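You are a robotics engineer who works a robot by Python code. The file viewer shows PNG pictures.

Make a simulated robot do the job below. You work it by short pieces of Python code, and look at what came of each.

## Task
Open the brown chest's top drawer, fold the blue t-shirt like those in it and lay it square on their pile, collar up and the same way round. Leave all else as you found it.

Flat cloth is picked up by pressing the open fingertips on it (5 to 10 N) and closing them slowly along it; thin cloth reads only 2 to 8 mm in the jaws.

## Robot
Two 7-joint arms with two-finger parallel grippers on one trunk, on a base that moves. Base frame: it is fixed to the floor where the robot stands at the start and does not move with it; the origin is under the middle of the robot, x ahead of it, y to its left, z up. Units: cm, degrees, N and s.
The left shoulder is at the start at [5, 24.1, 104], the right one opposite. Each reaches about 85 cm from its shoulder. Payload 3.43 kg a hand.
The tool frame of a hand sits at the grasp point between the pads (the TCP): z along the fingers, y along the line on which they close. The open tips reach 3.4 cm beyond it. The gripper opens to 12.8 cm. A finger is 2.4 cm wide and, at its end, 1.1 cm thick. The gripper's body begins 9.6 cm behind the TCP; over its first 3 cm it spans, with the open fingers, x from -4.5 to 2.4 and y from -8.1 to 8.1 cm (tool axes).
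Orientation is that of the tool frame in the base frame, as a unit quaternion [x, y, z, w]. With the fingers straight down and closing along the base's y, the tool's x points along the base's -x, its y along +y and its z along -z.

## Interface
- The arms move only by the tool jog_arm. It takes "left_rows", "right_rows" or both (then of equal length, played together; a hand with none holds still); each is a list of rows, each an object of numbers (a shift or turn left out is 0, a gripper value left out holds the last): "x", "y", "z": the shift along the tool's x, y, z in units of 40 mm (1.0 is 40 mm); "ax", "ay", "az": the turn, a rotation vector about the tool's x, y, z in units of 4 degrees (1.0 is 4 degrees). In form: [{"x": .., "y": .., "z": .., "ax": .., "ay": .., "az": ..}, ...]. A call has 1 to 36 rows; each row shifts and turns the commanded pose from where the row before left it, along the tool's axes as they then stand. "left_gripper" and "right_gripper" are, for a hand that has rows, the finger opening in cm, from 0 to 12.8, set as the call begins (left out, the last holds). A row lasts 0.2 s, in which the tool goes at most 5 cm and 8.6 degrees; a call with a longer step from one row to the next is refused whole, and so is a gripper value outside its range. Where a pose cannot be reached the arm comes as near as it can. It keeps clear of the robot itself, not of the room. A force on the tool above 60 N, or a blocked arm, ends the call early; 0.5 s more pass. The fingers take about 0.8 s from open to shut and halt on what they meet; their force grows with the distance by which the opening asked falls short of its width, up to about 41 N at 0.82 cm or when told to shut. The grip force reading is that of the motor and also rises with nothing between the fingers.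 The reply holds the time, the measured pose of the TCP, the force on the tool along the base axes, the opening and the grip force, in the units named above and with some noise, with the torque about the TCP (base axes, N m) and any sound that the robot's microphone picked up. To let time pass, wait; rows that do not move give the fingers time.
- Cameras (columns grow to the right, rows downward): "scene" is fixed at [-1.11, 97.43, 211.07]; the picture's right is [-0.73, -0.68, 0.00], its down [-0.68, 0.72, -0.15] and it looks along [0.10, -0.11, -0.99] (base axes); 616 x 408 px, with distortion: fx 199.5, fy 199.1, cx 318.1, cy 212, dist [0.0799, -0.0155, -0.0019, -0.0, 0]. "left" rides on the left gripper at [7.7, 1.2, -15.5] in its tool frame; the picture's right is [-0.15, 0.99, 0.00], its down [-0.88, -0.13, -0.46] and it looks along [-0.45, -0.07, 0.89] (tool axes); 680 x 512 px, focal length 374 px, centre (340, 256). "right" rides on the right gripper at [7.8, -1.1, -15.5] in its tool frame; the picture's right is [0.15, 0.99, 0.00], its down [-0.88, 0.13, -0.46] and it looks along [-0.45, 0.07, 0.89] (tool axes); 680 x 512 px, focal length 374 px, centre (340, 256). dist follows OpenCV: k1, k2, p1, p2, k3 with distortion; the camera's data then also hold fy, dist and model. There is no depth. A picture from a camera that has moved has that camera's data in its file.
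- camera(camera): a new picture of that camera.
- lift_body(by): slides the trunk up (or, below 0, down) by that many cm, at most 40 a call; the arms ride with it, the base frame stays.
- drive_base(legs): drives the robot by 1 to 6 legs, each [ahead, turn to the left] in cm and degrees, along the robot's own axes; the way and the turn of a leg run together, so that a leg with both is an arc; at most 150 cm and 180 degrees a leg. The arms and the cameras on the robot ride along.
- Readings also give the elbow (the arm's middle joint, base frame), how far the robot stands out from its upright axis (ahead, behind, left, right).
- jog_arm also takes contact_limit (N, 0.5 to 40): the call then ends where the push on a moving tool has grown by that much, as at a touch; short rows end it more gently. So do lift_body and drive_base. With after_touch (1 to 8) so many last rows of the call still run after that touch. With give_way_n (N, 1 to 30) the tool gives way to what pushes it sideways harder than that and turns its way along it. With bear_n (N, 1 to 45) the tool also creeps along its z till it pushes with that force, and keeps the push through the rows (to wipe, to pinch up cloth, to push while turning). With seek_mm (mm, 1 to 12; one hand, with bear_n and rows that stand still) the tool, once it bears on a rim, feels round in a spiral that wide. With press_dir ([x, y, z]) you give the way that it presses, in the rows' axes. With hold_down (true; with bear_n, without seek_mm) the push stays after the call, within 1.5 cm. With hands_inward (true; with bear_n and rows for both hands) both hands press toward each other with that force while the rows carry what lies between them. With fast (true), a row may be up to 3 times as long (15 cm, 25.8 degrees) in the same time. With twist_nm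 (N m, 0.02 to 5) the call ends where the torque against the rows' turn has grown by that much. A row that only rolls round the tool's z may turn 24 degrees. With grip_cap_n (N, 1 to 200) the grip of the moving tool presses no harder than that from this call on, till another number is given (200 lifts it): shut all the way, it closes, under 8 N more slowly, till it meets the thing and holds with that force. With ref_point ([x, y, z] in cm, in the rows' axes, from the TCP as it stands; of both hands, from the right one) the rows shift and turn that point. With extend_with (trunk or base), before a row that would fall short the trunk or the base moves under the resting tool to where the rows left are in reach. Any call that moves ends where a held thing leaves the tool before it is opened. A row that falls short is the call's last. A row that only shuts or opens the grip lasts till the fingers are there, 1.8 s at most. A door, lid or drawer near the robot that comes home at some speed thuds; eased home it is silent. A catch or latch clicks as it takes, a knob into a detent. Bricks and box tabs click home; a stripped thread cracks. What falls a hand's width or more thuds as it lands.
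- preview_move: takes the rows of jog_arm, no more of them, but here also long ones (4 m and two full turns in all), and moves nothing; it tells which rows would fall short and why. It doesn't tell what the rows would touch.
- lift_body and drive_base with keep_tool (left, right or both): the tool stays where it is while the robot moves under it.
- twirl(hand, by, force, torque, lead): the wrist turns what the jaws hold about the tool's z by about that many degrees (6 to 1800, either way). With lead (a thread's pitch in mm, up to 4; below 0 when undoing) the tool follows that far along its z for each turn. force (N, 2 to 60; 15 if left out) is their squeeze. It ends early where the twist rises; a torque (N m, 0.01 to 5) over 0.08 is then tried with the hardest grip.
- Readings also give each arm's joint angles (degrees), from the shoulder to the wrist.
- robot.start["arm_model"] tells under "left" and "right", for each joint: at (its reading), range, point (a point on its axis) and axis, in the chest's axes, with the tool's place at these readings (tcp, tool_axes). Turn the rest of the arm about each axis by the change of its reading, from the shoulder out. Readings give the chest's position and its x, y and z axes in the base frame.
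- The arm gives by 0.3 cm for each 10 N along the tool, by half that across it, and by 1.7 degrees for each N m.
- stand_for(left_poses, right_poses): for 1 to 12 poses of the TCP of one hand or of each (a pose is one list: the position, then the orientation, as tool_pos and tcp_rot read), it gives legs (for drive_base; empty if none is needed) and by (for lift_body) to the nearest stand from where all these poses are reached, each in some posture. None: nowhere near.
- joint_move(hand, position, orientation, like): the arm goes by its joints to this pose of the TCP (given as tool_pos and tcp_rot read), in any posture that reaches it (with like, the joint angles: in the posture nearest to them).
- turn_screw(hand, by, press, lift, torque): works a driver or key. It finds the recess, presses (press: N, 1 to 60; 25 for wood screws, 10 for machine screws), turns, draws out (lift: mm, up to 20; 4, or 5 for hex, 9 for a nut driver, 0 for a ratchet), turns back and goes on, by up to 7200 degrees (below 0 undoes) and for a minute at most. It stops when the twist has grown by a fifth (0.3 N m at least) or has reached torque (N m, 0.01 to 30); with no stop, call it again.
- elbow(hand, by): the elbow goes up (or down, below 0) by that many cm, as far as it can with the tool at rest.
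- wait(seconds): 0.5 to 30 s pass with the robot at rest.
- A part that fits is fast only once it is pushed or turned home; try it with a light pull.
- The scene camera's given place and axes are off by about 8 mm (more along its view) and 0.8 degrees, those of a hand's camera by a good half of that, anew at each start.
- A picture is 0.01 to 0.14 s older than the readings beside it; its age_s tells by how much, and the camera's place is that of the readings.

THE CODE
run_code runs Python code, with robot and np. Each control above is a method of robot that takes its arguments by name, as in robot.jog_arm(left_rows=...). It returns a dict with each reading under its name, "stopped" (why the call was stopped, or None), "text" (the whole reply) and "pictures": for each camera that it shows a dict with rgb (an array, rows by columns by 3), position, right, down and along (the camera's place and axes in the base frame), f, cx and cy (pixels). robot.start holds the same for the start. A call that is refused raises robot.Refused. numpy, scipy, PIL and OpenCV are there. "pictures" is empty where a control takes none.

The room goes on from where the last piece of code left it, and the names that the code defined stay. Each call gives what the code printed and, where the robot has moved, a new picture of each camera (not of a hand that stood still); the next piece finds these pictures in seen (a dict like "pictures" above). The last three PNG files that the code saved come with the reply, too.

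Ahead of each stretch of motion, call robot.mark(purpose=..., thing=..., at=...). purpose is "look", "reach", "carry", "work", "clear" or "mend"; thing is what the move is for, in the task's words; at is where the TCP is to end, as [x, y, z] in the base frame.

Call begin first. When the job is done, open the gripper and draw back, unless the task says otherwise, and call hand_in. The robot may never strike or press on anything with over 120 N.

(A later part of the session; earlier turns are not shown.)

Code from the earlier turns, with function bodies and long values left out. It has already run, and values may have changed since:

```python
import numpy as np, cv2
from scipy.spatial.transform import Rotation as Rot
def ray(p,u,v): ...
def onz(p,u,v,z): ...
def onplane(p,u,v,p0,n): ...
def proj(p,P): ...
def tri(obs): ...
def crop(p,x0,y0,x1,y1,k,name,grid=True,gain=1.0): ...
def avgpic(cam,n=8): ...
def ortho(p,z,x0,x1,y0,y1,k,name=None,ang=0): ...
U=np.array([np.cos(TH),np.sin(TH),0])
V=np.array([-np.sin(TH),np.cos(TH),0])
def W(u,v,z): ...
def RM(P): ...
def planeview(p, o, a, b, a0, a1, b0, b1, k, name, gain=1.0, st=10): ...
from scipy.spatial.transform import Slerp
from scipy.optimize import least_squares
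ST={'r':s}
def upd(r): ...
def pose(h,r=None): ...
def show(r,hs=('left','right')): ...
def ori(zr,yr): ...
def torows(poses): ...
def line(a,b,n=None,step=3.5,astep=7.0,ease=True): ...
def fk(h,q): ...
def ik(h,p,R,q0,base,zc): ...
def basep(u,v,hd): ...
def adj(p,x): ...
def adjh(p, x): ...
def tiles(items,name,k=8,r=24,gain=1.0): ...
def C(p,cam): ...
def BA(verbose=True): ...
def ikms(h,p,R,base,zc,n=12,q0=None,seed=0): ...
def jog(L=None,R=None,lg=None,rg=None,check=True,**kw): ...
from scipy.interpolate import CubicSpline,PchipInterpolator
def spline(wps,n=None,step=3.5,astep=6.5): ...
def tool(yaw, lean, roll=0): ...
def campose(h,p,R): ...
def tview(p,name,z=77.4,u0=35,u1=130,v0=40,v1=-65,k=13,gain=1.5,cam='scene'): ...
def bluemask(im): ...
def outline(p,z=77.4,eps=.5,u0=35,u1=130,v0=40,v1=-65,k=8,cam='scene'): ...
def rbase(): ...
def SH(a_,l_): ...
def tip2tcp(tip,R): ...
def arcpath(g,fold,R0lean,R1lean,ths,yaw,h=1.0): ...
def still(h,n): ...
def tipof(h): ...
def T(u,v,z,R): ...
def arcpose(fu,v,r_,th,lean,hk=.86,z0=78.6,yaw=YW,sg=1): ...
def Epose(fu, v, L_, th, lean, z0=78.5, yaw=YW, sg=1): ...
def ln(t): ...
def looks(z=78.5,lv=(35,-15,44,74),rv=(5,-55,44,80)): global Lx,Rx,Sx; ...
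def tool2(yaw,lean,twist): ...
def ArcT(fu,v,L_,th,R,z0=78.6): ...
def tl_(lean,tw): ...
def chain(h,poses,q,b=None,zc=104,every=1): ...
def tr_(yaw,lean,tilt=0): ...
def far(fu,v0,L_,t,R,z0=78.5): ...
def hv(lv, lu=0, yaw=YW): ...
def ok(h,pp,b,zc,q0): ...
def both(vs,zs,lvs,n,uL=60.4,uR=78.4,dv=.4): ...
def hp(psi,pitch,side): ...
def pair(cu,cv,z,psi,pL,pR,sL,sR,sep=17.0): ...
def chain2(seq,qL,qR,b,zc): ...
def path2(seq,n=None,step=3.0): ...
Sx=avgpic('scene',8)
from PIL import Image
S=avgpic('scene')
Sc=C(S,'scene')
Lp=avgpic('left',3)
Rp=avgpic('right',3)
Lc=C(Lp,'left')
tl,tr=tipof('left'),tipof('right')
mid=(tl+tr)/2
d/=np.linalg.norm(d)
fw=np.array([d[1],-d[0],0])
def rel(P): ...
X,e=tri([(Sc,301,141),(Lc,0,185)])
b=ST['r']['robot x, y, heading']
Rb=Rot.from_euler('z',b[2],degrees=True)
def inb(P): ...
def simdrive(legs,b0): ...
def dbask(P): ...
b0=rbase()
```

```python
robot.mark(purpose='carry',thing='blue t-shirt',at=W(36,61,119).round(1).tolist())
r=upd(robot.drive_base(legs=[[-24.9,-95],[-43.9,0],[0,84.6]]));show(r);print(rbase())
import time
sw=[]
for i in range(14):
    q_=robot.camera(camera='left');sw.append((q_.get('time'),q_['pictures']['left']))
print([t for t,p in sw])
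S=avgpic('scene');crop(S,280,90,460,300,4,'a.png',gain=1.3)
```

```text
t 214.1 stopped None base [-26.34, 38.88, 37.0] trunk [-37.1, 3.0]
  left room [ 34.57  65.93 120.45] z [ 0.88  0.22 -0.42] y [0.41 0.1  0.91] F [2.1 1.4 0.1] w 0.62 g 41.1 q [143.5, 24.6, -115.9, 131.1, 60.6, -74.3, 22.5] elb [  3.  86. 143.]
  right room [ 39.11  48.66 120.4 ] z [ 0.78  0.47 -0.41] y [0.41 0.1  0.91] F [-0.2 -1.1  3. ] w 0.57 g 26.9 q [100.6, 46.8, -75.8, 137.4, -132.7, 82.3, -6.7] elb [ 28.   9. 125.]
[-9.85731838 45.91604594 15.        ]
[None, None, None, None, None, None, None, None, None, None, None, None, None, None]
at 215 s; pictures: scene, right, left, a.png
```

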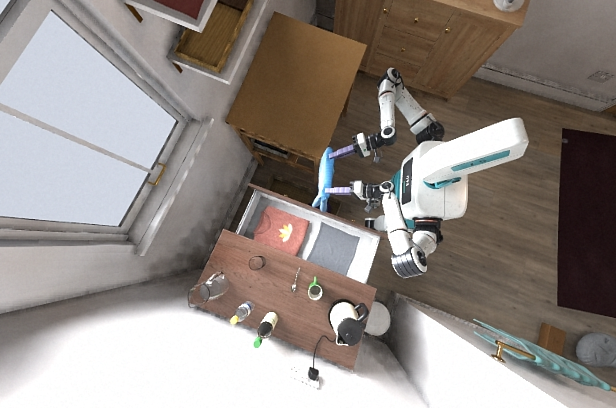

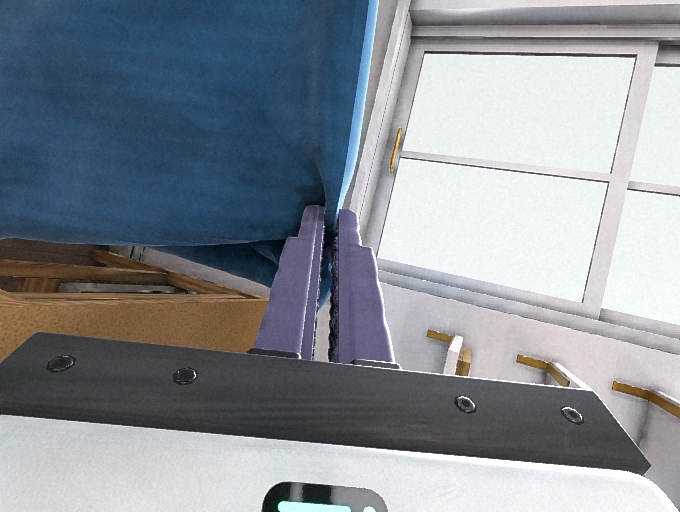

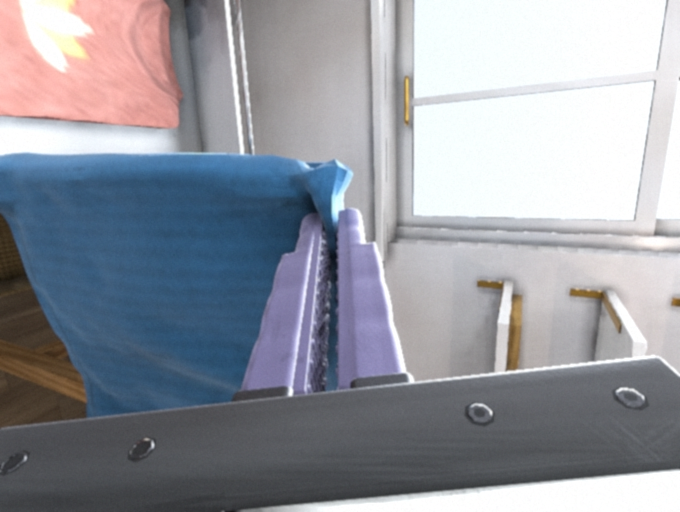

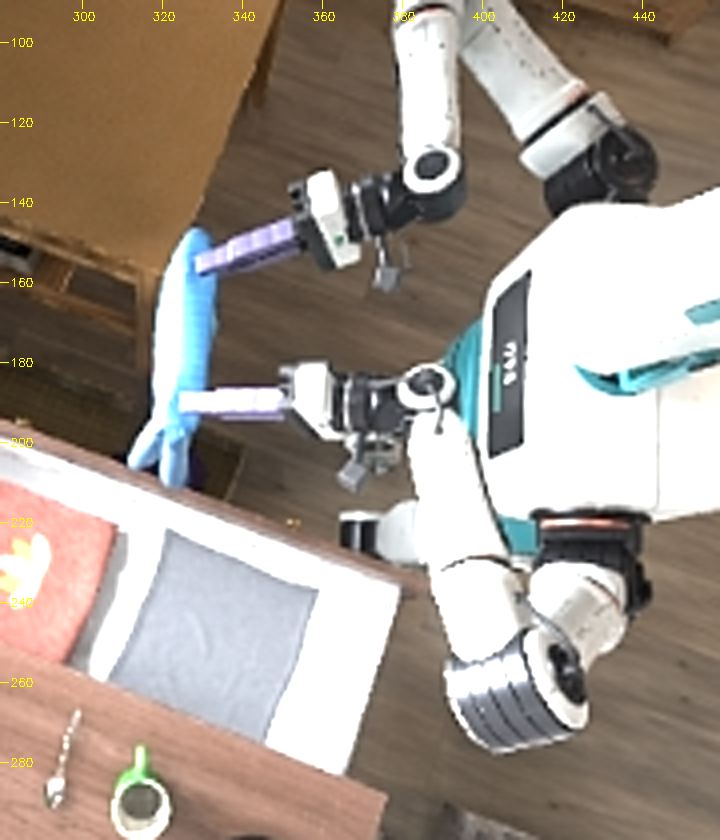

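```python
Sc=C(S,'scene');Lp=avgpic('left',3);Lc=C(Lp,'left')
tl,tr=tipof('left'),tipof('right');mid=(tl+tr)/2;d=(tl-tr);d[2]=0;d/=np.linalg.norm(d);fw=np.array([d[1],-d[0],0])
print(tl,tr,proj(Sc,[W(*tl),W(*tr)]))
crop(S,300,135,345,220,11,'a.png',gain=1.0)
for z in (40,50,60): print('knee',z,RM(onz(Sc,365,226,z)).round(1),RM(onz(Sc,365,218,z)).round(1))
# swing record
for t,p in sw:
    m=bluemask(p['rgb']);rows=[np.argmax(m[y,:200]) for y in (300,380)];print(round(p['age_s'],2),rows,end='; ')
planeview(Lc,W(0,0,67),U,V,35,90,65,115,14,'b.png',gain=1.0,st=5)
```

```text
[ 37.56669891  66.68775494 119.02412667] [ 41.77227907  50.25366629 119.01076599] [[325.61189748 191.3322991 ]
 [329.3730816  157.2675459 ]]
knee 40 [-1.4 62.9 40. ] [ 0.8 56.4 40. ]
knee 50 [ 0.7 64.5 50. ] [ 2.7 58.4 50. ]
knee 60 [ 2.7 66.1 60. ] [ 4.7 60.4 60. ]
0.03 [np.int64(36), np.int64(84)]; 0.03 [np.int64(37), np.int64(82)]; 0.04 [np.int64(36), np.int64(83)]; 0.04 [np.int64(39), np.int64(83)]; 0.04 [np.int64(39), np.int64(83)]; 0.05 [np.int64(37), np.int64(84)]; 0.03 [np.int64(36), np.int64(84)]; 0.04 [np.int64(37), np.int64(85)]; 0.05 [np.int64(38), np.int64(84)]; 0.05 [np.int64(38), np.int64(84)]; 0.05 [np.int64(38), np.int64(84)]; 0.05 [np.int64(38), np.int64(84)]; 0.05 [np.int64(38), np.int64(84)]; 0.05 [np.int64(38), np.int64(84)];
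at 215 s; pictures: a.png, b.png
```

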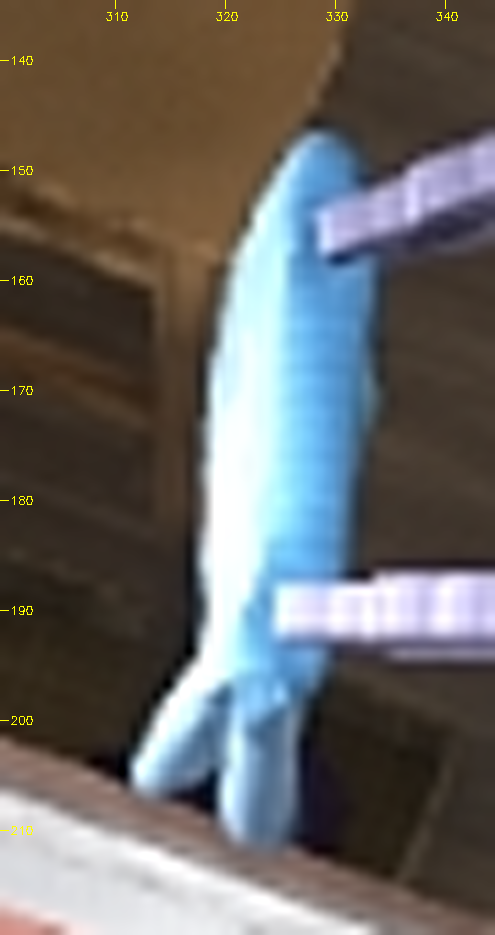

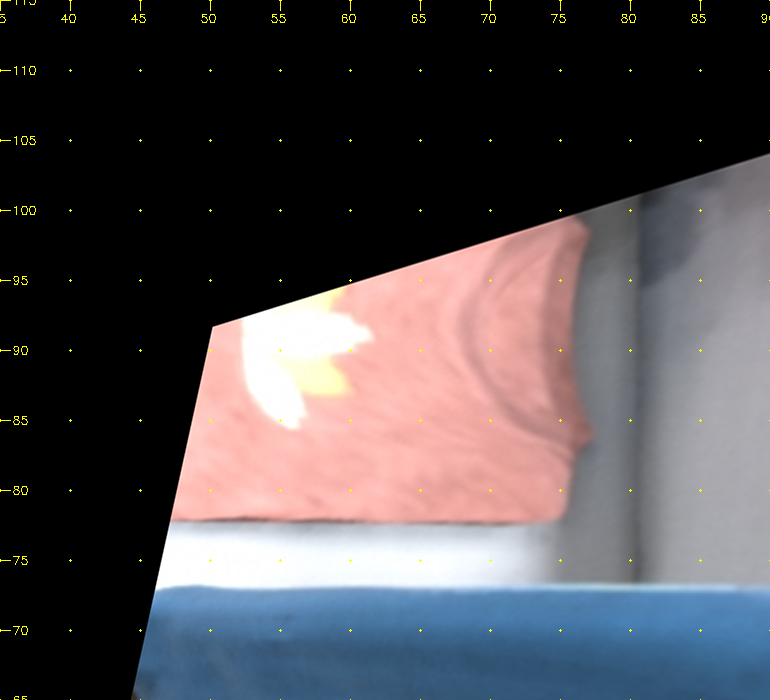

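```python
def rel(P): P=RM(P);return np.array([(P-mid)@fw,(P-mid)@d,P[2]]).round(1)
for nm,px,zs in (('R top',(328.7,146.5),(118,)),('L top',(323,199.5),(118,)),('hemL',(323,211.5),(86.7,)),('frontL',(312,206.5),(87,89)),('back bulge',(333.5,170),(87,100)),('front bulge',(318,175),(90,105))):
    print(nm,[rel(onz(Sc,px[0]+1,px[1]+1.4,z)).tolist() for z in zs])
def pairx(cu,cv,z,pitch,sL,sR,roll=0,yaw=0,sep=17.0):
    # psi=-90; roll>0: left hand higher; yaw>0: left hand farther along +U
    Q=Rot.from_euler('z',-yaw,degrees=True)*Rot.from_rotvec(U*np.radians(roll))
    c=W(cu,cv,z);o=Q.apply(V*sep/2)
    return tip2tcp(c+o,Q*hp(-90,pitch,sL)),tip2tcp(c-o,Q*hp(-90,pitch,sR))
def chainx(seq,qL,qR,b,zc,pr=True):
    worst=0;mg=99
    for a_ in seq:
        l_,r_=pairx(*a_);qL,eL=ik('left',*l_,np.array(qL,float),b,zc);qR,eR=ik('right',*r_,np.array(qR,float),b,zc)
        if pr: print(a_,'L',qL.round(0).astype(int).tolist(),round(eL,1),'R',qR.round(0).astype(int).tolist(),round(eR,1))
        worst=max(worst,eL,eR)
    return qL,qR,worst
qL0=ST['r']['left_joint angles'];qR0=ST['r']['right_joint angles']
seq=[(48,72,119,65,5,20,0,-7),(58,87,118,65,12,25),(60,88,106,65,12,25),(60,87.5,104,65,12,25,7,7),(71,87.5,102,70,14,30,7,7),(71,87.5,98,70,14,30,7,7),(64,88,91,62,14,26,6,5),(54,89.5,80,40,12,22,4,2),(45,91.5,70.5,22,12,15)]
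for hd,zc in ((17,108),(19,108),(19,104),(21,108)):
    print(hd,zc);chainx(seq,qL0,qR0,basep(-5.6,47.2,hd),zc)
```

```text
R top [[0.3, -13.7, 118.0]]
L top [[0.2, 12.9, 118.0]]
hemL [[-1.3, 14.1, 86.7]]
frontL [[6.0, 11.7, 87.0], [5.9, 12.1, 89.0]]
back bulge [[-5.1, -13.6, 87.0], [-4.3, -8.8, 100.0]]
front bulge [[4.4, -8.1, 90.0], [4.2, -3.1, 105.0]]
17 108
(48, 72, 119, 65, 5, 20, 0, -7) L [146, 42, -115, 110, 73, -60, -21] 0.0 R [113, 22, -73, 106, -126, 88, -11] 0.0
(58, 87, 118, 65, 12, 25) L [130, 41, -116, 77, 80, -43, -54] 0.0 R [111, -6, -80, 60, -133, 70, -18] 0.0
(60, 88, 106, 65, 12, 25) L [118, 44, -117, 82, 60, -35, -38] 0.0 R [99, -4, -87, 65, -144, 65, -8] 0.0
(60, 87.5, 104, 65, 12, 25, 7, 7) L [117, 43, -119, 80, 60, -28, -46] 0.0 R [95, -6, -89, 68, -155, 70, 8] 0.0
(71, 87.5, 102, 70, 14, 30, 7, 7) L [103, 22, -116, 44, 72, -16, -58] 0.0 R [90, -8, -93, 44, -160, 43, 4] 0.0
(71, 87.5, 98, 70, 14, 30, 7, 7) L [97, 23, -112, 45, 58, -14, -49] 0.0 R [89, -8, -100, 43, -162, 41, 12] 0.0
(64, 88, 91, 62, 14, 26, 6, 5) L [95, 37, -109, 69, 40, -28, -35] 0.0 R [86, -7, -100, 56, -158, 53, 15] 0.0
(54, 89.5, 80, 40, 12, 22, 4, 2) L [96, 43, -115, 79, 61, -41, -50] 0.0 R [80, -9, -95, 58, -140, 57, 7] 0.0
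(45, 91.5, 70.5, 22, 12, 15) L [91, 45, -117, 77, 75, -48, -63] 0.0 R [72, -21, -90, 41, -126, 62, -6] 0.9
19 108
(48, 72, 119, 65, 5, 20, 0, -7) L [145, 39, -114, 108, 73, -59, -21] 0.0 R [113, 24, -73, 108, -126, 89, -10] 0.0
(58, 87, 118, 65, 12, 25) L [129, 38, -114, 74, 81, -43, -55] 0.0 R [110, -3, -80, 63, -134, 72, -17] 0.0
(60, 88, 106, 65, 12, 25) L [117, 40, -116, 79, 62, -34, -39] 0.0 R [99, -1, -87, 68, -145, 66, -7] 0.0
(60, 87.5, 104, 65, 12, 25, 7, 7) L [115, 40, -118, 78, 62, -27, -48] 0.0 R [95, -3, -89, 71, -155, 72, 9] 0.0
(71, 87.5, 102, 70, 14, 30, 7, 7) L [100, 18, -111, 39, 78, -16, -68] 0.0 R [90, -4, -93, 48, -161, 46, 6] 0.0
(71, 87.5, 98, 70, 14, 30, 7, 7) L [96, 19, -111, 39, 67, -14, -59] 0.0 R [90, -5, -101, 47, -162, 44, 15] 0.0
(64, 88, 91, 62, 14, 26, 6, 5) L [93, 33, -105, 66, 42, -28, -39] 0.0 R [87, -3, -101, 60, -158, 55, 17] 0.0
(54, 89.5, 80, 40, 12, 22, 4, 2) L [94, 40, -110, 76, 61, -42, -53] 0.0 R [81, -6, -97, 61, -140, 58, 10] 0.0
(45, 91.5, 70.5, 22, 12, 15) L [88, 43, -113, 74, 74, -50, -65] 0.0 R [73, -21, -90, 39, -125, 63, -7] 0.1
19 104
(48, 72, 119, 65, 5, 20, 0, -7) L [145, 38, -109, 102, 79, -62, -28] 0.0 R [117, 22, -71, 102, -122, 90, -14] 0.0
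(58, 87, 118, 65, 12, 25) L [128, 36, -108, 68, 85, -48, -62] 0.0 R [114, -5, -78, 56, -130, 72, -22] 0.0
(60, 88, 106, 65, 12, 25) L [118, 39, -112, 76, 69, -37, -47] 0.0 R [103, -2, -85, 65, -141, 67, -11] 0.0
(60, 87.5, 104, 65, 12, 25, 7, 7) L [117, 40, -113, 75, 70, -31, -58] 0.0 R [99, -3, -87, 69, -151, 73, 6] 0.0
(71, 87.5, 102, 70, 14, 30, 7, 7) L [101, 18, -105, 36, 83, -21, -79] 0.0 R [94, -4, -91, 48, -156, 47, 1] 0.0
(71, 87.5, 98, 70, 14, 30, 7, 7) L [99, 19, -107, 39, 75, -18, -70] 0.0 R [90, -4, -92, 48, -161, 46, 5] 0.0
(64, 88, 91, 62, 14, 26, 6, 5) L [97, 34, -105, 66, 49, -31, -46] 0.0 R [87, -2, -93, 62, -158, 58, 9] 0.0
(54, 89.5, 80, 40, 12, 22, 4, 2) L [98, 41, -109, 77, 65, -46, -56] 0.0 R [81, -5, -88, 64, -141, 63, 4] 0.0
(45, 91.5, 70.5, 22, 12, 15) L [93, 44, -112, 77, 76, -54, -66] 0.0 R [75, -20, -84, 43, -128, 69, -7] 0.0
21 108
(48, 72, 119, 65, 5, 20, 0, -7) L [144, 37, -113, 106, 74, -57, -21] 0.0 R [113, 26, -73, 109, -126, 91, -9] 0.0
(58, 87, 118, 65, 12, 25) L [127, 35, -112, 71, 82, -42, -56] 0.0 R [110, 0, -80, 66, -134, 73, -16] 0.0
(60, 88, 106, 65, 12, 25) L [115, 37, -114, 76, 63, -33, -41] 0.0 R [99, 2, -87, 71, -145, 68, -6] 0.0
(60, 87.5, 104, 65, 12, 25, 7, 7) L [114, 37, -116, 75, 64, -26, -50] 0.0 R [95, 0, -89, 74, -155, 74, 9] 0.0
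(71, 87.5, 102, 70, 14, 30, 7, 7) L [97, 14, -104, 32, 83, -18, -80] 0.0 R [90, 0, -92, 53, -162, 48, 7] 0.0
(71, 87.5, 98, 70, 14, 30, 7, 7) L [94, 14, -106, 33, 77, -14, -73] 0.0 R [91, -1, -103, 52, -162, 46, 17] 0.0
(64, 88, 91, 62, 14, 26, 6, 5) L [90, 30, -100, 62, 43, -29, -45] 0.0 R [88, 0, -103, 63, -158, 56, 19] 0.0
(54, 89.5, 80, 40, 12, 22, 4, 2) L [90, 37, -104, 73, 60, -44, -57] 0.0 R [82, -3, -98, 65, -140, 58, 12] 0.0
(45, 91.5, 70.5, 22, 12, 15) L [85, 40, -107, 71, 72, -52, -67] 0.0 R [74, -18, -92, 43, -124, 64, -3] 0.0
at 215 s; pictures: none, as the robot has not moved
```

```python
def pathx(seq,n=None,step=3.0,ease=True):
    Ls=[pose('left')]+[pairx(*a_)[0] for a_ in seq];Rs=[pose('right')]+[pairx(*a_)[1] for a_ in seq]
    d=[]
    for i in range(len(seq)):
        d.append(max([max(np.linalg.norm(X[i+1][0]-X[i][0])/step,np.degrees((X[i][1].inv()*X[i+1][1]).magnitude())/6) for X in (Ls,Rs)]+[1e-3]))
    t=np.r_[0,np.cumsum(d)]
    if n is None: n=int(np.ceil(t[-1]*1.05))+1
    w=np.ones(n)
    if n>7: w[0]=w[-1]=.3;w[1]=w[-2]=.6;w[2]=w[-3]=.85
    elif n>2: w[0]=w[-1]=.5
    k=np.r_[0,np.cumsum(w)/w.sum()]*t[-1];k[-1]=t[-1];out=[]
    for X in (Ls,Rs):
        tips=np.array([p+R.apply([0,0,3.4]) for p,R in X]);f=PchipInterpolator(t,tips);sl=Slerp(t,Rot.concatenate([R for p,R in X]))
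        out.append([tip2tcp(f(x),sl(x)) for x in k])
    return out
robot.mark(purpose='carry',thing='blue t-shirt',at=W(57,87.6,119).round(1).tolist())
r=upd(robot.drive_base(legs=[[4.1,4.5]]));show(r);print(rbase())
tl,tr=tipof('left'),tipof('right');print(tl,tr)
PL,PR=pathx([(57,87.6,119,65,12,25)],n=14)
r=jog(L=PL,R=PR)
sw=[]
for i in range(16):
    q_=robot.camera(camera='scene');sw.append((q_['text'][:40],q_['pictures']['scene']))
print(sw[0][0],sw[1][0],sw[-1][0])
S=avgpic('scene');crop(S,240,170,400,310,6,'a.png',gain=1.1)
```

```text
t 218.0 stopped None base [-22.83, 41.45, 41.1] trunk [-37.1, 3.0]
  left room [ 36.79  70.51 120.42] z [ 0.86  0.29 -0.42] y [0.4  0.13 0.91] F [2.1 1.8 0.2] w 0.62 g 41.1 q [143.5, 24.5, -115.9, 131.1, 60.5, -74.3, 22.6] elb [  4.  88. 143.]
  right room [ 42.63  53.67 120.39] z [ 0.74  0.53 -0.41] y [0.4  0.14 0.91] F [-1.8 -1.8  1.2] w 0.57 g 27.3 q [100.6, 46.8, -75.8, 137.4, -132.7, 82.4, -6.7] elb [ 35.  13. 125.]
[-5.6401641 46.9840393 19.1      ]
[ 39.71985332  71.49439498 118.99582551] [ 45.15876576  55.46466018 118.9990821 ]
t 221.5 stopped None base [-22.83, 41.44, 41.1] trunk [-37.1, 3.0]
  left room [ 54.01  95.43 120.44] z [ 0.89  0.21 -0.42] y [0.42 0.   0.91] F [1.1 2.8 0.4] w 0.62 g 41.0 q [123.0, 42.1, -121.8, 85.0, 62.3, -33.3, -35.4] elb [  4.  97. 132.]
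  right room [ 54.22  77.6  120.25] z [ 0.82  0.42 -0.38] y [ 0.42 -0.    0.91] F [-1.3  1.3  1.8] w 0.57 g 27.6 q [98.2, 0.1, -83.4, 73.8, -146.9, 72.6, -6.4] elb [ 35.  38. 125.]
taken taken taken
at 223 s; pictures: scene, right, left, a.png
```

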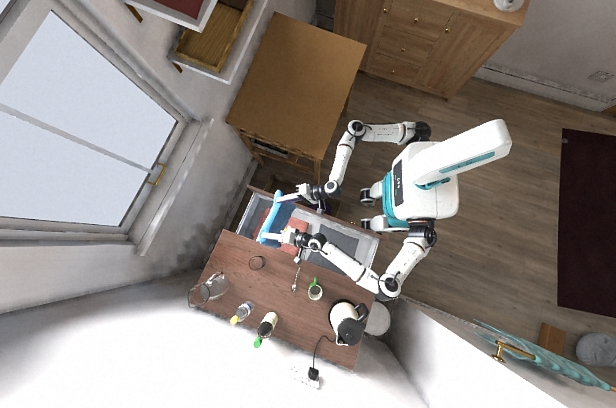

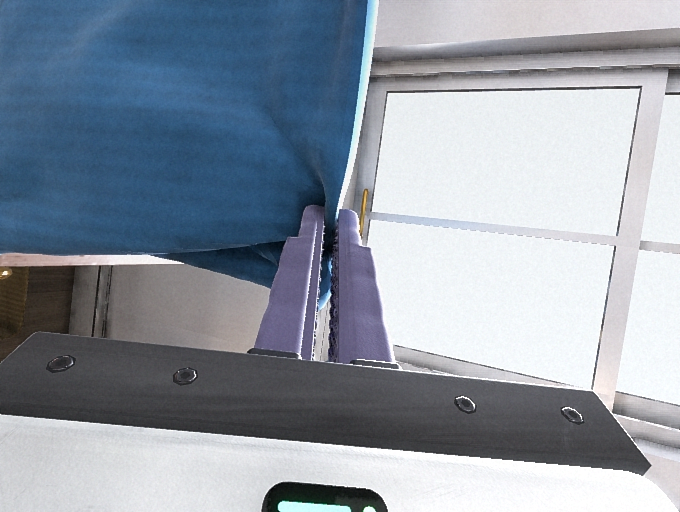

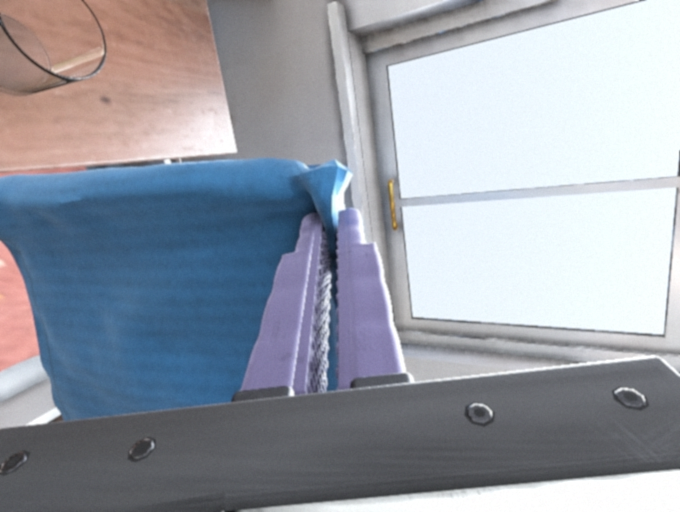

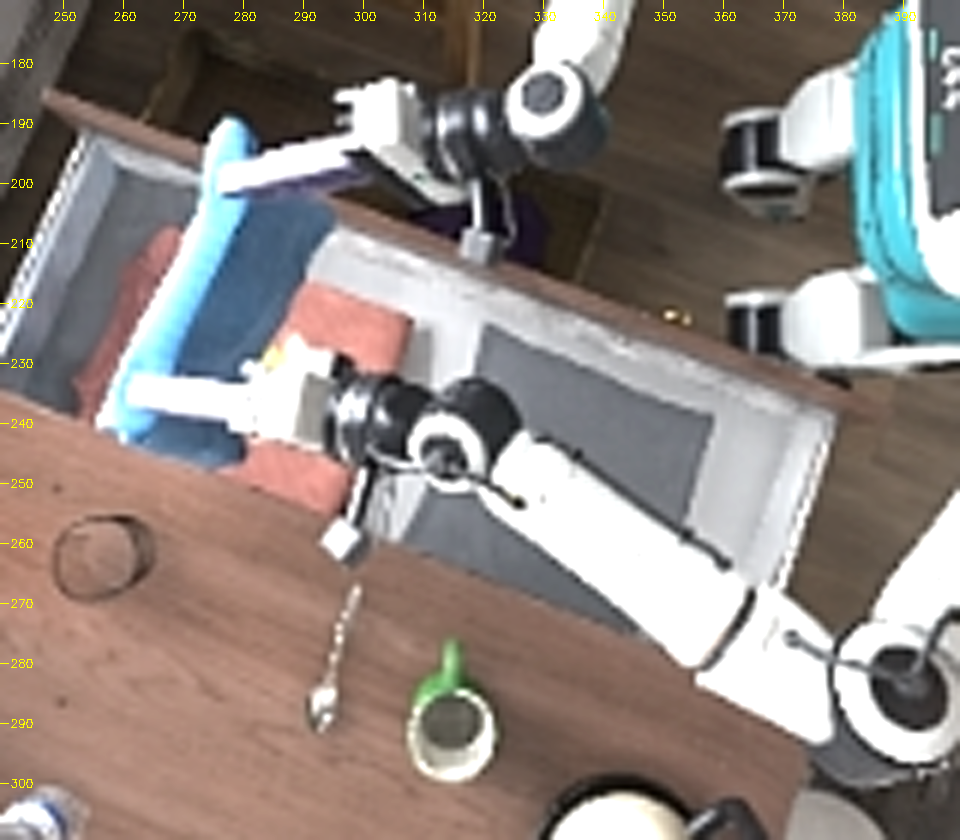

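```python
Sc=C(S,'scene')
planeview(Sc,W(0,0,85.5),U,V,40,85,62,112,18,'a.png',gain=1.2,st=5)
for nm,px in (('hemR',(295,205)),('hemL',(280,245)),('hemL edge',(276,247.5)),('hem mid',(285,222))):
    print(nm,[RM(onz(Sc,*px,z)).round(1).tolist() for z in (85,87)])
# swing: hem edge along U at V=80
o=[]
for t,p in sw:
    im=planeview(C(p,'scene'),W(0,0,86.5),U,V,45,65,84,86,10,None).astype(float).mean(0);s=im[:,2]-im[:,0];o.append(round(45+np.argmax(s>0)/10,1))
print(o)
print(q_.keys())
```

```text
hemR [[54.1, 73.4, 85.0], [53.8, 73.6, 87.0]]
hemL [[53.4, 100.1, 85.0], [53.1, 99.9, 87.0]]
hemL edge [[55.1, 102.3, 85.0], [54.8, 102.2, 87.0]]
hem mid [[55.9, 85.7, 85.0], [55.6, 85.8, 87.0]]
[np.float64(54.7), np.float64(54.6), np.float64(54.4), np.float64(54.4), np.float64(54.6), np.float64(54.7), np.float64(54.8), np.float64(54.9), np.float64(54.8), np.float64(54.7), np.float64(54.7), np.float64(54.7), np.float64(54.6), np.float64(54.6), np.float64(54.6), np.float64(54.6)]
dict_keys(['stopped', 'text', 'taken', 'pictures'])
at 223 s; pictures: a.png
```

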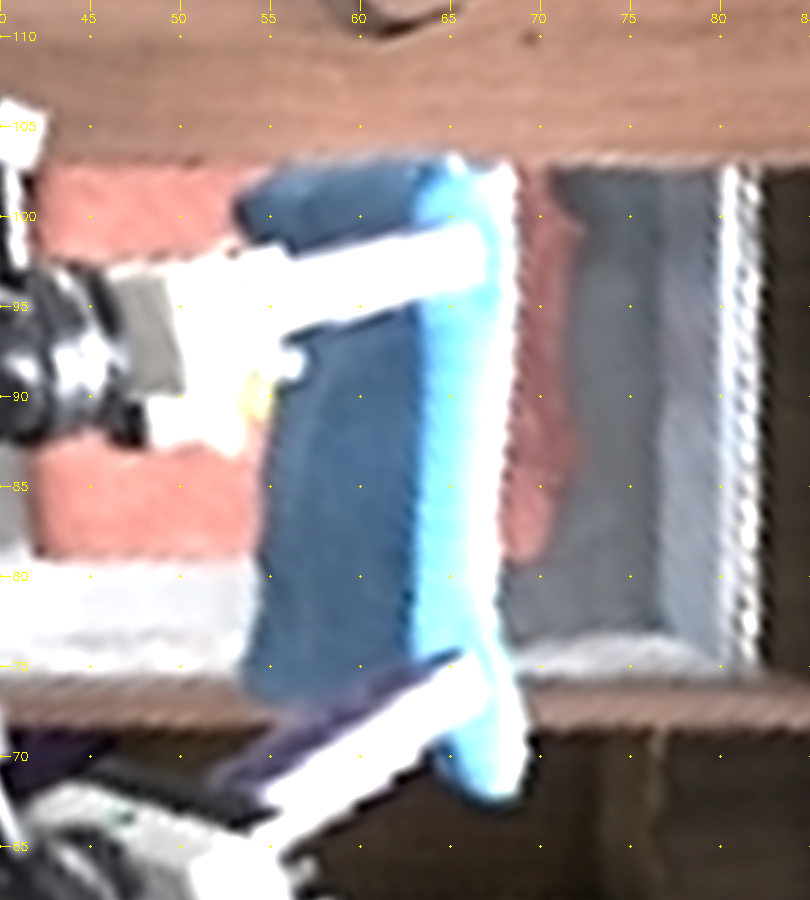

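```python
A_=planeview(C(Sx,'scene'),W(0,0,82.6),U,V,-25,100,55,110,8,None,gain=1.3);B_=planeview(Sc,W(0,0,82.6),U,V,-25,100,55,110,8,None,gain=1.3)
im=np.vstack([A_,B_]).copy()
for k in (0,1):
    for v in (70,72,103): cv2.line(im,(0,int((110-v)*8)+k*440),(60,int((110-v)*8)+k*440),(255,255,0),1);cv2.line(im,(940,int((110-v)*8)+k*440),(1000,int((110-v)*8)+k*440),(255,255,0),1)
Image.fromarray(im).save('a.png')
for u0,u1 in ((5,12),(72,80)):
    for p in (C(Sx,'scene'),Sc):
        s=planeview(p,W(0,0,82.6),U,V,u0,u1,66,78,4,None).astype(float).mean((1,2))[::-1];print(u0,s.round(0).astype(int).tolist())
print(ST['r']['text'])
```

```text
5 [86, 88, 88, 87, 86, 86, 87, 87, 89, 90, 92, 93, 93, 94, 97, 103, 110, 115, 118, 120, 124, 129, 133, 134, 135, 144, 162, 186, 205, 217, 224, 230, 235, 235, 232, 230, 230, 234, 238, 241, 242, 244, 247, 250, 249, 238, 220, 204]
5 [134, 119, 100, 83, 70, 63, 59, 58, 57, 57, 57, 58, 58, 59, 59, 58, 56, 55, 57, 62, 72, 82, 89, 93, 94, 95, 98, 100, 100, 98, 100, 110, 127, 144, 155, 161, 167, 175, 178, 175, 168, 162, 162, 165, 167, 169, 170, 172]
72 [34, 34, 35, 35, 35, 35, 35, 35, 36, 35, 32, 30, 34, 50, 76, 101, 116, 121, 120, 119, 116, 109, 101, 93, 92, 101, 121, 144, 160, 166, 164, 160, 155, 148, 137, 122, 109, 103, 102, 104, 107, 109, 110, 110, 111, 112, 114, 116]
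72 [36, 37, 38, 38, 38, 38, 38, 38, 38, 38, 38, 39, 40, 40, 40, 39, 37, 36, 41, 58, 84, 108, 120, 124, 124, 122, 117, 109, 101, 96, 101, 117, 139, 158, 169, 173, 175, 177, 175, 166, 147, 125, 109, 103, 104, 107, 109, 110]
time: 221.5
left_tool_pos: [14.33, 108.71, 120.44]
left_tcp_rot: [0.422, 0.728, 0.491, 0.227]
left_wrist_force: [0.0, 3.0, 0.4]
left_ft_torque: [-0.58, -0.22, -0.5]
left_gripper_width: 0.62
left_finger_force: 41.0
left_joint angles: [123.0, 42.1, -121.8, 85.0, 62.3, -33.3, -35.4]
left_elbow: [-32.8, 91.1, 132.3]
right_tool_pos: [21.2, 92.26, 120.25]
right_tcp_rot: [0.364, 0.747, 0.537, 0.143]
right_wrist_force: [-1.7, 0.7, 1.8]
right_ft_torque: [-0.43, 0.48, -0.04]
right_gripper_width: 0.57
right_finger_force: 27.6
right_joint angles: [98.2, 0.1, -83.4, 73.8, -146.9, 72.6, -6.4]
right_elbow: [18.2, 48.3, 124.6]
left joints allow a turn about the tool's z of: [150.0, -290.0]
right joints allow a turn about the tool's z of: [190.0, -190.0]
trunk travel left (down, up): [-37.1, 3.0]
robot x, y, heading: [-22.83, 41.44, 41.1]
stands out: [77.0, 28.0, 51.0, 29.0]
chest position: [-23.24, 41.33, 120.01]
chest axes: [[0.7496, 0.6619, -0.0002], [-0.6619, 0.7496, 0.0], [0.0002, 0.0001, 1.0]]
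stops so far: 1
at 223 s; pictures: a.png
```

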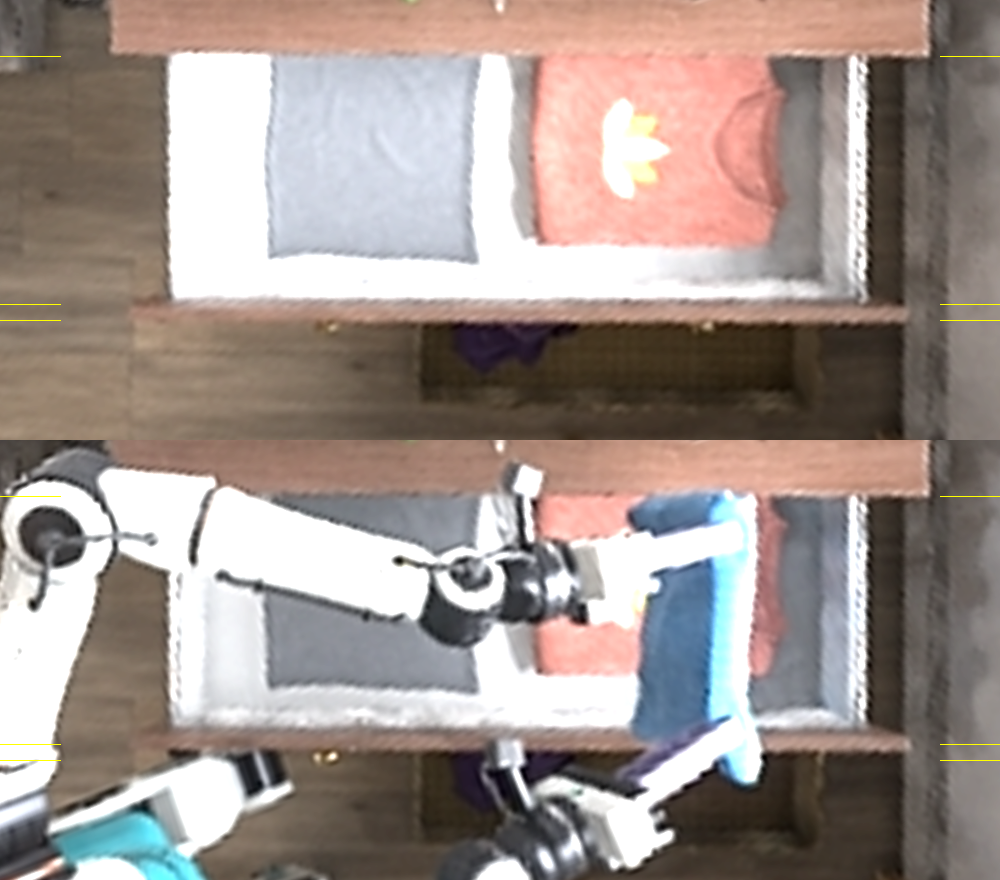

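```python
qL0=ST['r']['left_joint angles'];qR0=ST['r']['right_joint angles'];b=ST['r']['robot x, y, heading']
seq=[(57,88.4,114,65,12,25),(57,88.4,105,65,12,25),(58,86.2,106,65,12,25,10,0),(72,86.2,105,70,14,30,10,0),(72,86.2,98,70,14,30,10,2),(65,87.3,91,62,14,26,9,6),(56,89.8,82,45,12,22,5,3),(49,92.5,74,30,12,20,1,0),(45.2,92.85,70.3,22,12,18)]
for zc in (111,106,102,98):
    print(zc);chainx(seq,qL0,qR0,b,zc)
```

```text
111
(57, 88.4, 114, 65, 12, 25) L [127, 43, -121, 83, 71, -35, -45] 0.0 R [102, -3, -81, 68, -143, 73, -10] 0.0
(57, 88.4, 105, 65, 12, 25) L [116, 46, -118, 88, 51, -33, -29] 0.0 R [94, -1, -87, 74, -152, 71, -2] 0.0
(58, 86.2, 106, 65, 12, 25, 10, 0) L [118, 41, -119, 90, 44, -40, -28] 0.0 R [89, 6, -86, 82, -161, 68, 8] 0.0
(72, 86.2, 105, 70, 14, 30, 10, 0) L [102, 15, -116, 43, 52, -24, -38] 0.0 R [88, 3, -91, 50, -162, 34, 4] 0.0
(72, 86.2, 98, 70, 14, 30, 10, 2) L [94, 15, -113, 41, 38, -20, -29] 0.0 R [97, -6, -131, 47, -162, 30, 46] 0.0
(65, 87.3, 91, 62, 14, 26, 9, 6) L [94, 28, -115, 61, 35, -24, -28] 0.0 R [96, -10, -130, 57, -149, 46, 43] 0.0
(56, 89.8, 82, 45, 12, 22, 5, 3) L [97, 36, -123, 72, 57, -30, -43] 0.0 R [92, -14, -124, 56, -129, 45, 28] 0.0
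(49, 92.5, 74, 30, 12, 20, 1, 0) L [92, 39, -123, 70, 75, -37, -60] 0.0 R [81, -21, -115, 39, -111, 46, 2] 0.0
(45.2, 92.85, 70.3, 22, 12, 18) L [90, 38, -123, 68, 82, -41, -67] 0.0 R [68, -21, -90, 36, -128, 55, -8] 0.8
106
(57, 88.4, 114, 65, 12, 25) L [128, 41, -116, 77, 80, -40, -54] 0.0 R [107, -5, -77, 63, -139, 73, -16] 0.0
(57, 88.4, 105, 65, 12, 25) L [120, 45, -117, 86, 61, -36, -39] 0.0 R [98, -2, -83, 72, -147, 72, -7] 0.0
(58, 86.2, 106, 65, 12, 25, 10, 0) L [122, 40, -117, 87, 54, -41, -37] 0.0 R [93, 5, -82, 81, -155, 69, 4] 0.0
(72, 86.2, 105, 70, 14, 30, 10, 0) L [106, 14, -113, 39, 64, -27, -51] 0.0 R [91, 2, -84, 50, -155, 36, -7] 0.0
(72, 86.2, 98, 70, 14, 30, 10, 2) L [99, 16, -113, 41, 50, -22, -40] 0.0 R [92, 1, -104, 50, -162, 35, 18] 0.0
(65, 87.3, 91, 62, 14, 26, 9, 6) L [100, 29, -114, 63, 46, -26, -37] 0.0 R [90, -3, -104, 60, -157, 53, 22] 0.0
(56, 89.8, 82, 45, 12, 22, 5, 3) L [101, 38, -119, 75, 64, -35, -50] 0.0 R [86, -7, -100, 60, -140, 58, 13] 0.0
(49, 92.5, 74, 30, 12, 20, 1, 0) L [97, 41, -120, 74, 77, -42, -62] 0.0 R [79, -16, -95, 46, -126, 58, -2] 0.0
(45.2, 92.85, 70.3, 22, 12, 18) L [95, 41, -121, 72, 82, -47, -68] 0.0 R [75, -21, -90, 39, -123, 61, -7] 0.1
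102
(57, 88.4, 114, 65, 12, 25) L [129, 39, -112, 72, 85, -45, -61] 0.0 R [110, -8, -75, 56, -136, 74, -21] 0.0
(57, 88.4, 105, 65, 12, 25) L [123, 44, -114, 83, 69, -38, -46] 0.0 R [102, -3, -80, 68, -144, 73, -11] 0.0
(58, 86.2, 106, 65, 12, 25, 10, 0) L [125, 39, -115, 83, 62, -43, -44] 0.0 R [97, 4, -79, 79, -151, 70, 0] 0.0
(72, 86.2, 105, 70, 14, 30, 10, 0) L [107, 12, -110, 34, 72, -29, -63] 0.0 R [94, 1, -81, 48, -150, 38, -14] 0.0
(72, 86.2, 98, 70, 14, 30, 10, 2) L [102, 15, -111, 40, 60, -24, -50] 0.0 R [88, 2, -86, 50, -162, 38, 0] 0.0
(65, 87.3, 91, 62, 14, 26, 9, 6) L [103, 30, -113, 63, 54, -28, -46] 0.0 R [85, -1, -87, 62, -162, 58, 8] 0.0
(56, 89.8, 82, 45, 12, 22, 5, 3) L [105, 39, -117, 76, 68, -39, -56] 0.0 R [81, -6, -84, 62, -147, 66, 2] 0.0
(49, 92.5, 74, 30, 12, 20, 1, 0) L [101, 43, -119, 75, 80, -47, -65] 0.0 R [76, -16, -80, 49, -136, 67, -7] 0.0
(45.2, 92.85, 70.3, 22, 12, 18) L [99, 43, -120, 75, 84, -51, -69] 0.0 R [74, -20, -78, 42, -131, 69, -10] 0.0
98
(57, 88.4, 114, 65, 12, 25) L [130, 36, -107, 64, 89, -49, -67] 0.0 R [115, -11, -72, 48, -134, 73, -27] 0.0
(57, 88.4, 105, 65, 12, 25) L [125, 43, -111, 78, 76, -42, -53] 0.0 R [105, -5, -77, 64, -141, 74, -15] 0.0
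(58, 86.2, 106, 65, 12, 25, 10, 0) L [127, 37, -113, 79, 68, -45, -52] 0.0 R [100, 3, -76, 76, -147, 71, -5] 0.0
(72, 86.2, 105, 70, 14, 30, 10, 0) L [109, 8, -104, 25, 79, -32, -76] 0.0 R [97, 0, -77, 44, -145, 39, -21] 0.0
(72, 86.2, 98, 70, 14, 30, 10, 2) L [104, 14, -108, 37, 68, -26, -61] 0.0 R [90, 1, -79, 50, -158, 40, -9] 0.0
(65, 87.3, 91, 62, 14, 26, 9, 6) L [106, 30, -111, 62, 61, -31, -54] 0.0 R [86, -1, -81, 62, -161, 61, 2] 0.0
(56, 89.8, 82, 45, 12, 22, 5, 3) L [108, 40, -114, 75, 73, -43, -60] 0.0 R [82, -7, -78, 63, -147, 70, -2] 0.0
(49, 92.5, 74, 30, 12, 20, 1, 0) L [105, 44, -116, 76, 82, -52, -67] 0.0 R [78, -16, -74, 51, -137, 72, -10] 0.0
(45.2, 92.85, 70.3, 22, 12, 18) L [103, 44, -118, 76, 85, -56, -71] 0.0 R [76, -20, -73, 45, -133, 74, -11] 0.0
at 223 s; pictures: none, as the robot has not moved
```

```python
robot.mark(purpose='carry',thing='blue t-shirt',at=W(57,88.2,105).round(1).tolist())
PL,PR=pathx([(57,88.2,119,65,12,25)],n=1)
r=jog(L=PL,R=PR)
r=upd(robot.lift_body(by=-14));show(r);print(rbase(),tipof('left'),tipof('right'))
S=avgpic('scene');Sc=C(S,'scene');crop(S,240,170,400,310,6,'a.png',gain=1.1)
for u0,u1 in ((72,80),):
    s=planeview(Sc,W(0,0,82.6),U,V,u0,u1,66,78,4,None).astype(float).mean((1,2))[::-1];print(u0,s.round(0).astype(int).tolist())
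planeview(Sc,W(0,0,72),U,V,35,90,65,112,16,'b.png',gain=1.2,st=5)
```

```text
t 223.5 stopped None base [-22.83, 41.44, 41.1] trunk [-37.1, 3.0]
  left room [ 53.96  95.94 120.4 ] z [ 0.89  0.21 -0.42] y [ 0.43 -0.01  0.9 ] F [1.3 2.6 0. ] w 0.62 g 41.3 q [123.0, 42.4, -122.1, 84.5, 62.9, -33.0, -36.8] elb [  4.  97. 132.]
  right room [ 54.17  78.3  120.34] z [ 0.82  0.42 -0.38] y [0.42 0.   0.91] F [-1.7 -3.2  0.5] w 0.57 g 27.4 q [98.3, -1.4, -83.4, 71.8, -146.8, 72.2, -6.7] elb [ 35.  39. 125.]
t 225.9 stopped None base [-22.83, 41.44, 41.1] trunk [-23.1, 17.0]
  left room [ 53.93  95.95 106.48] z [ 0.89  0.21 -0.41] y [ 0.42 -0.01  0.91] F [3.5 3.1 1.7] w 0.62 g 40.8 q [123.0, 42.4, -121.9, 84.5, 62.9, -33.0, -36.9] elb [  4.  97. 118.]
  right room [ 54.23  78.31 106.4 ] z [ 0.82  0.42 -0.38] y [0.42 0.   0.91] F [ 2.3 -1.   1. ] w 0.57 g 27.0 q [98.8, -1.3, -83.9, 71.7, -146.3, 71.8, -6.4] elb [ 35.  39. 111.]
[-5.64391017 46.97476746 19.1       ] [ 56.94478875  96.66145056 105.07208533] [ 57.02783076  79.73311778 105.09167455]
72 [32, 32, 32, 32, 32, 32, 32, 32, 32, 32, 33, 33, 34, 34, 33, 32, 30, 28, 34, 52, 79, 105, 119, 124, 123, 121, 116, 108, 98, 94, 99, 117, 142, 163, 174, 176, 173, 170, 165, 155, 135, 112, 95, 89, 91, 94, 97, 98]
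at 226 s; pictures: scene, right, left, a.png, b.png
```

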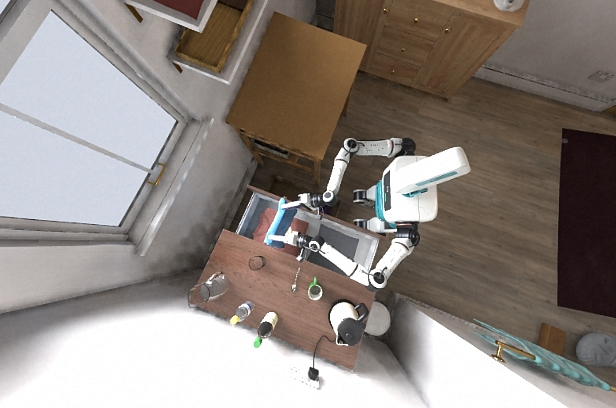

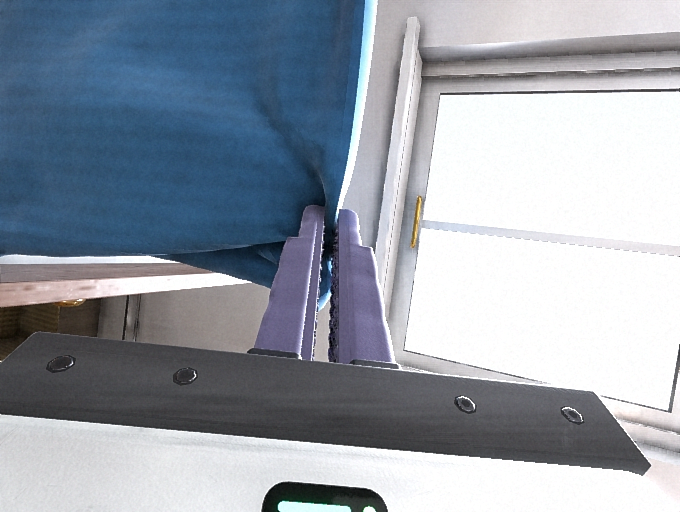

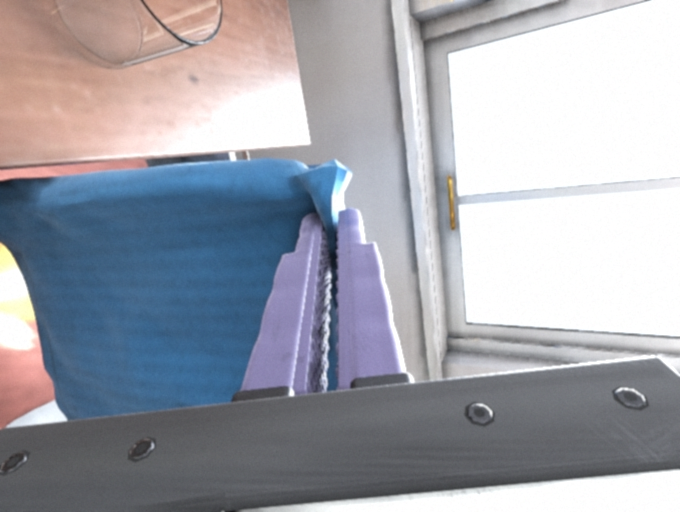

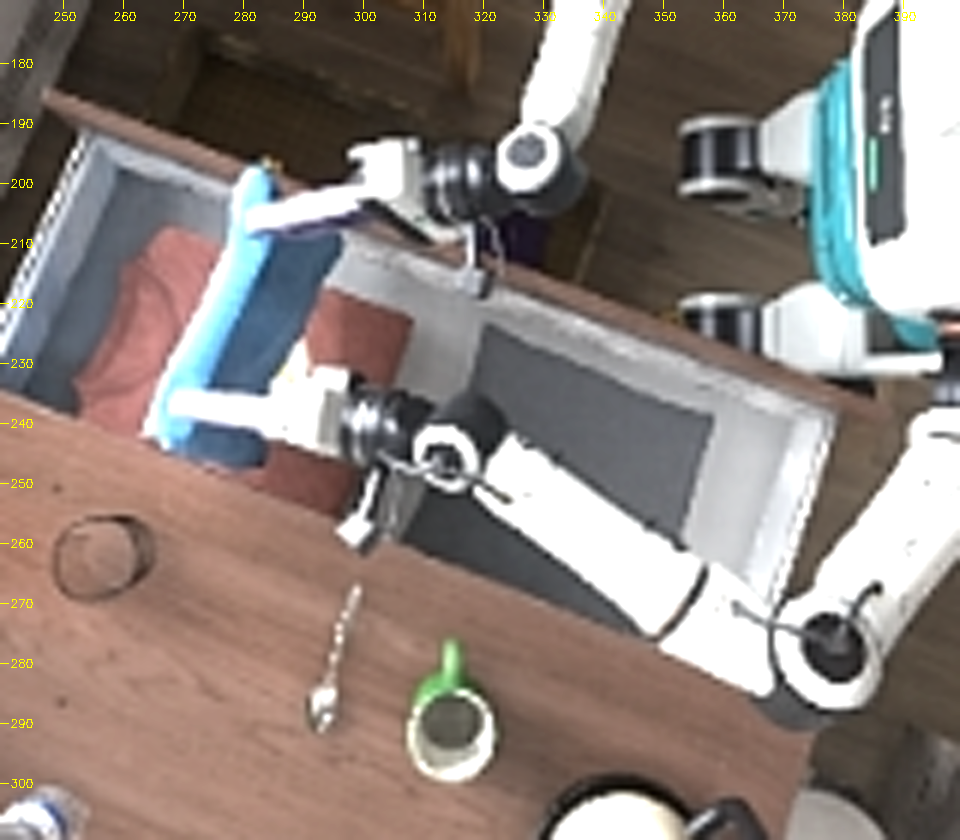

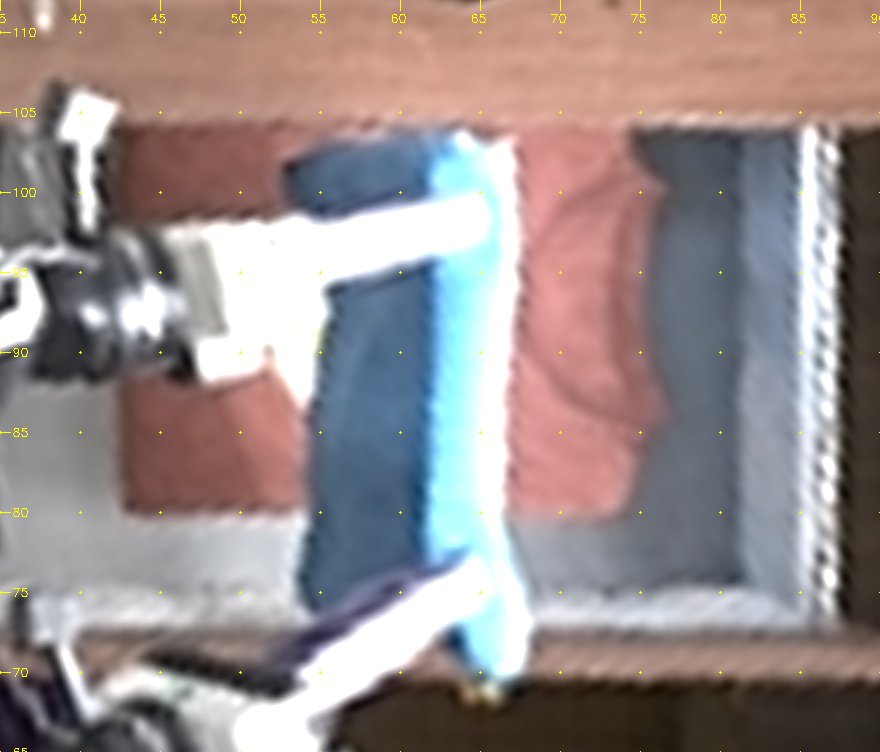

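```python
PL,PR=pathx([(57,86.5,105.5,65,12,25,10,0)],n=5)
r=jog(L=PL,R=PR)
S=avgpic('scene');Sc=C(S,'scene')
planeview(Sc,W(0,0,73),U,V,35,90,65,112,16,'b.png',gain=1.2,st=5)
Lp=avgpic('left',2);Lc=C(Lp,'left');planeview(Lc,W(0,0,73),U,V,40,90,65,112,16,'c.png',gain=1.2,st=5)
```

```text
t 227.8 stopped None base [-22.83, 41.44, 41.2] trunk [-23.1, 17.0]
  left room [ 53.99  93.93 108.17] z [ 0.89  0.28 -0.37] y [ 0.42 -0.16  0.89] F [ 2.2  3.1 -0.8] w 0.62 g 41.3 q [124.7, 39.7, -121.9, 88.2, 52.7, -39.5, -32.9] elb [  4.  96. 119.]
  right room [ 54.13  76.49 104.94] z [ 0.82  0.49 -0.3 ] y [ 0.42 -0.16  0.89] F [-0.9 -1.2  1. ] w 0.57 g 27.5 q [93.8, 5.7, -83.8, 82.5, -155.4, 69.6, 6.1] elb [ 36.  35. 108.]
at 229 s; pictures: scene, right, left, b.png, c.png
```

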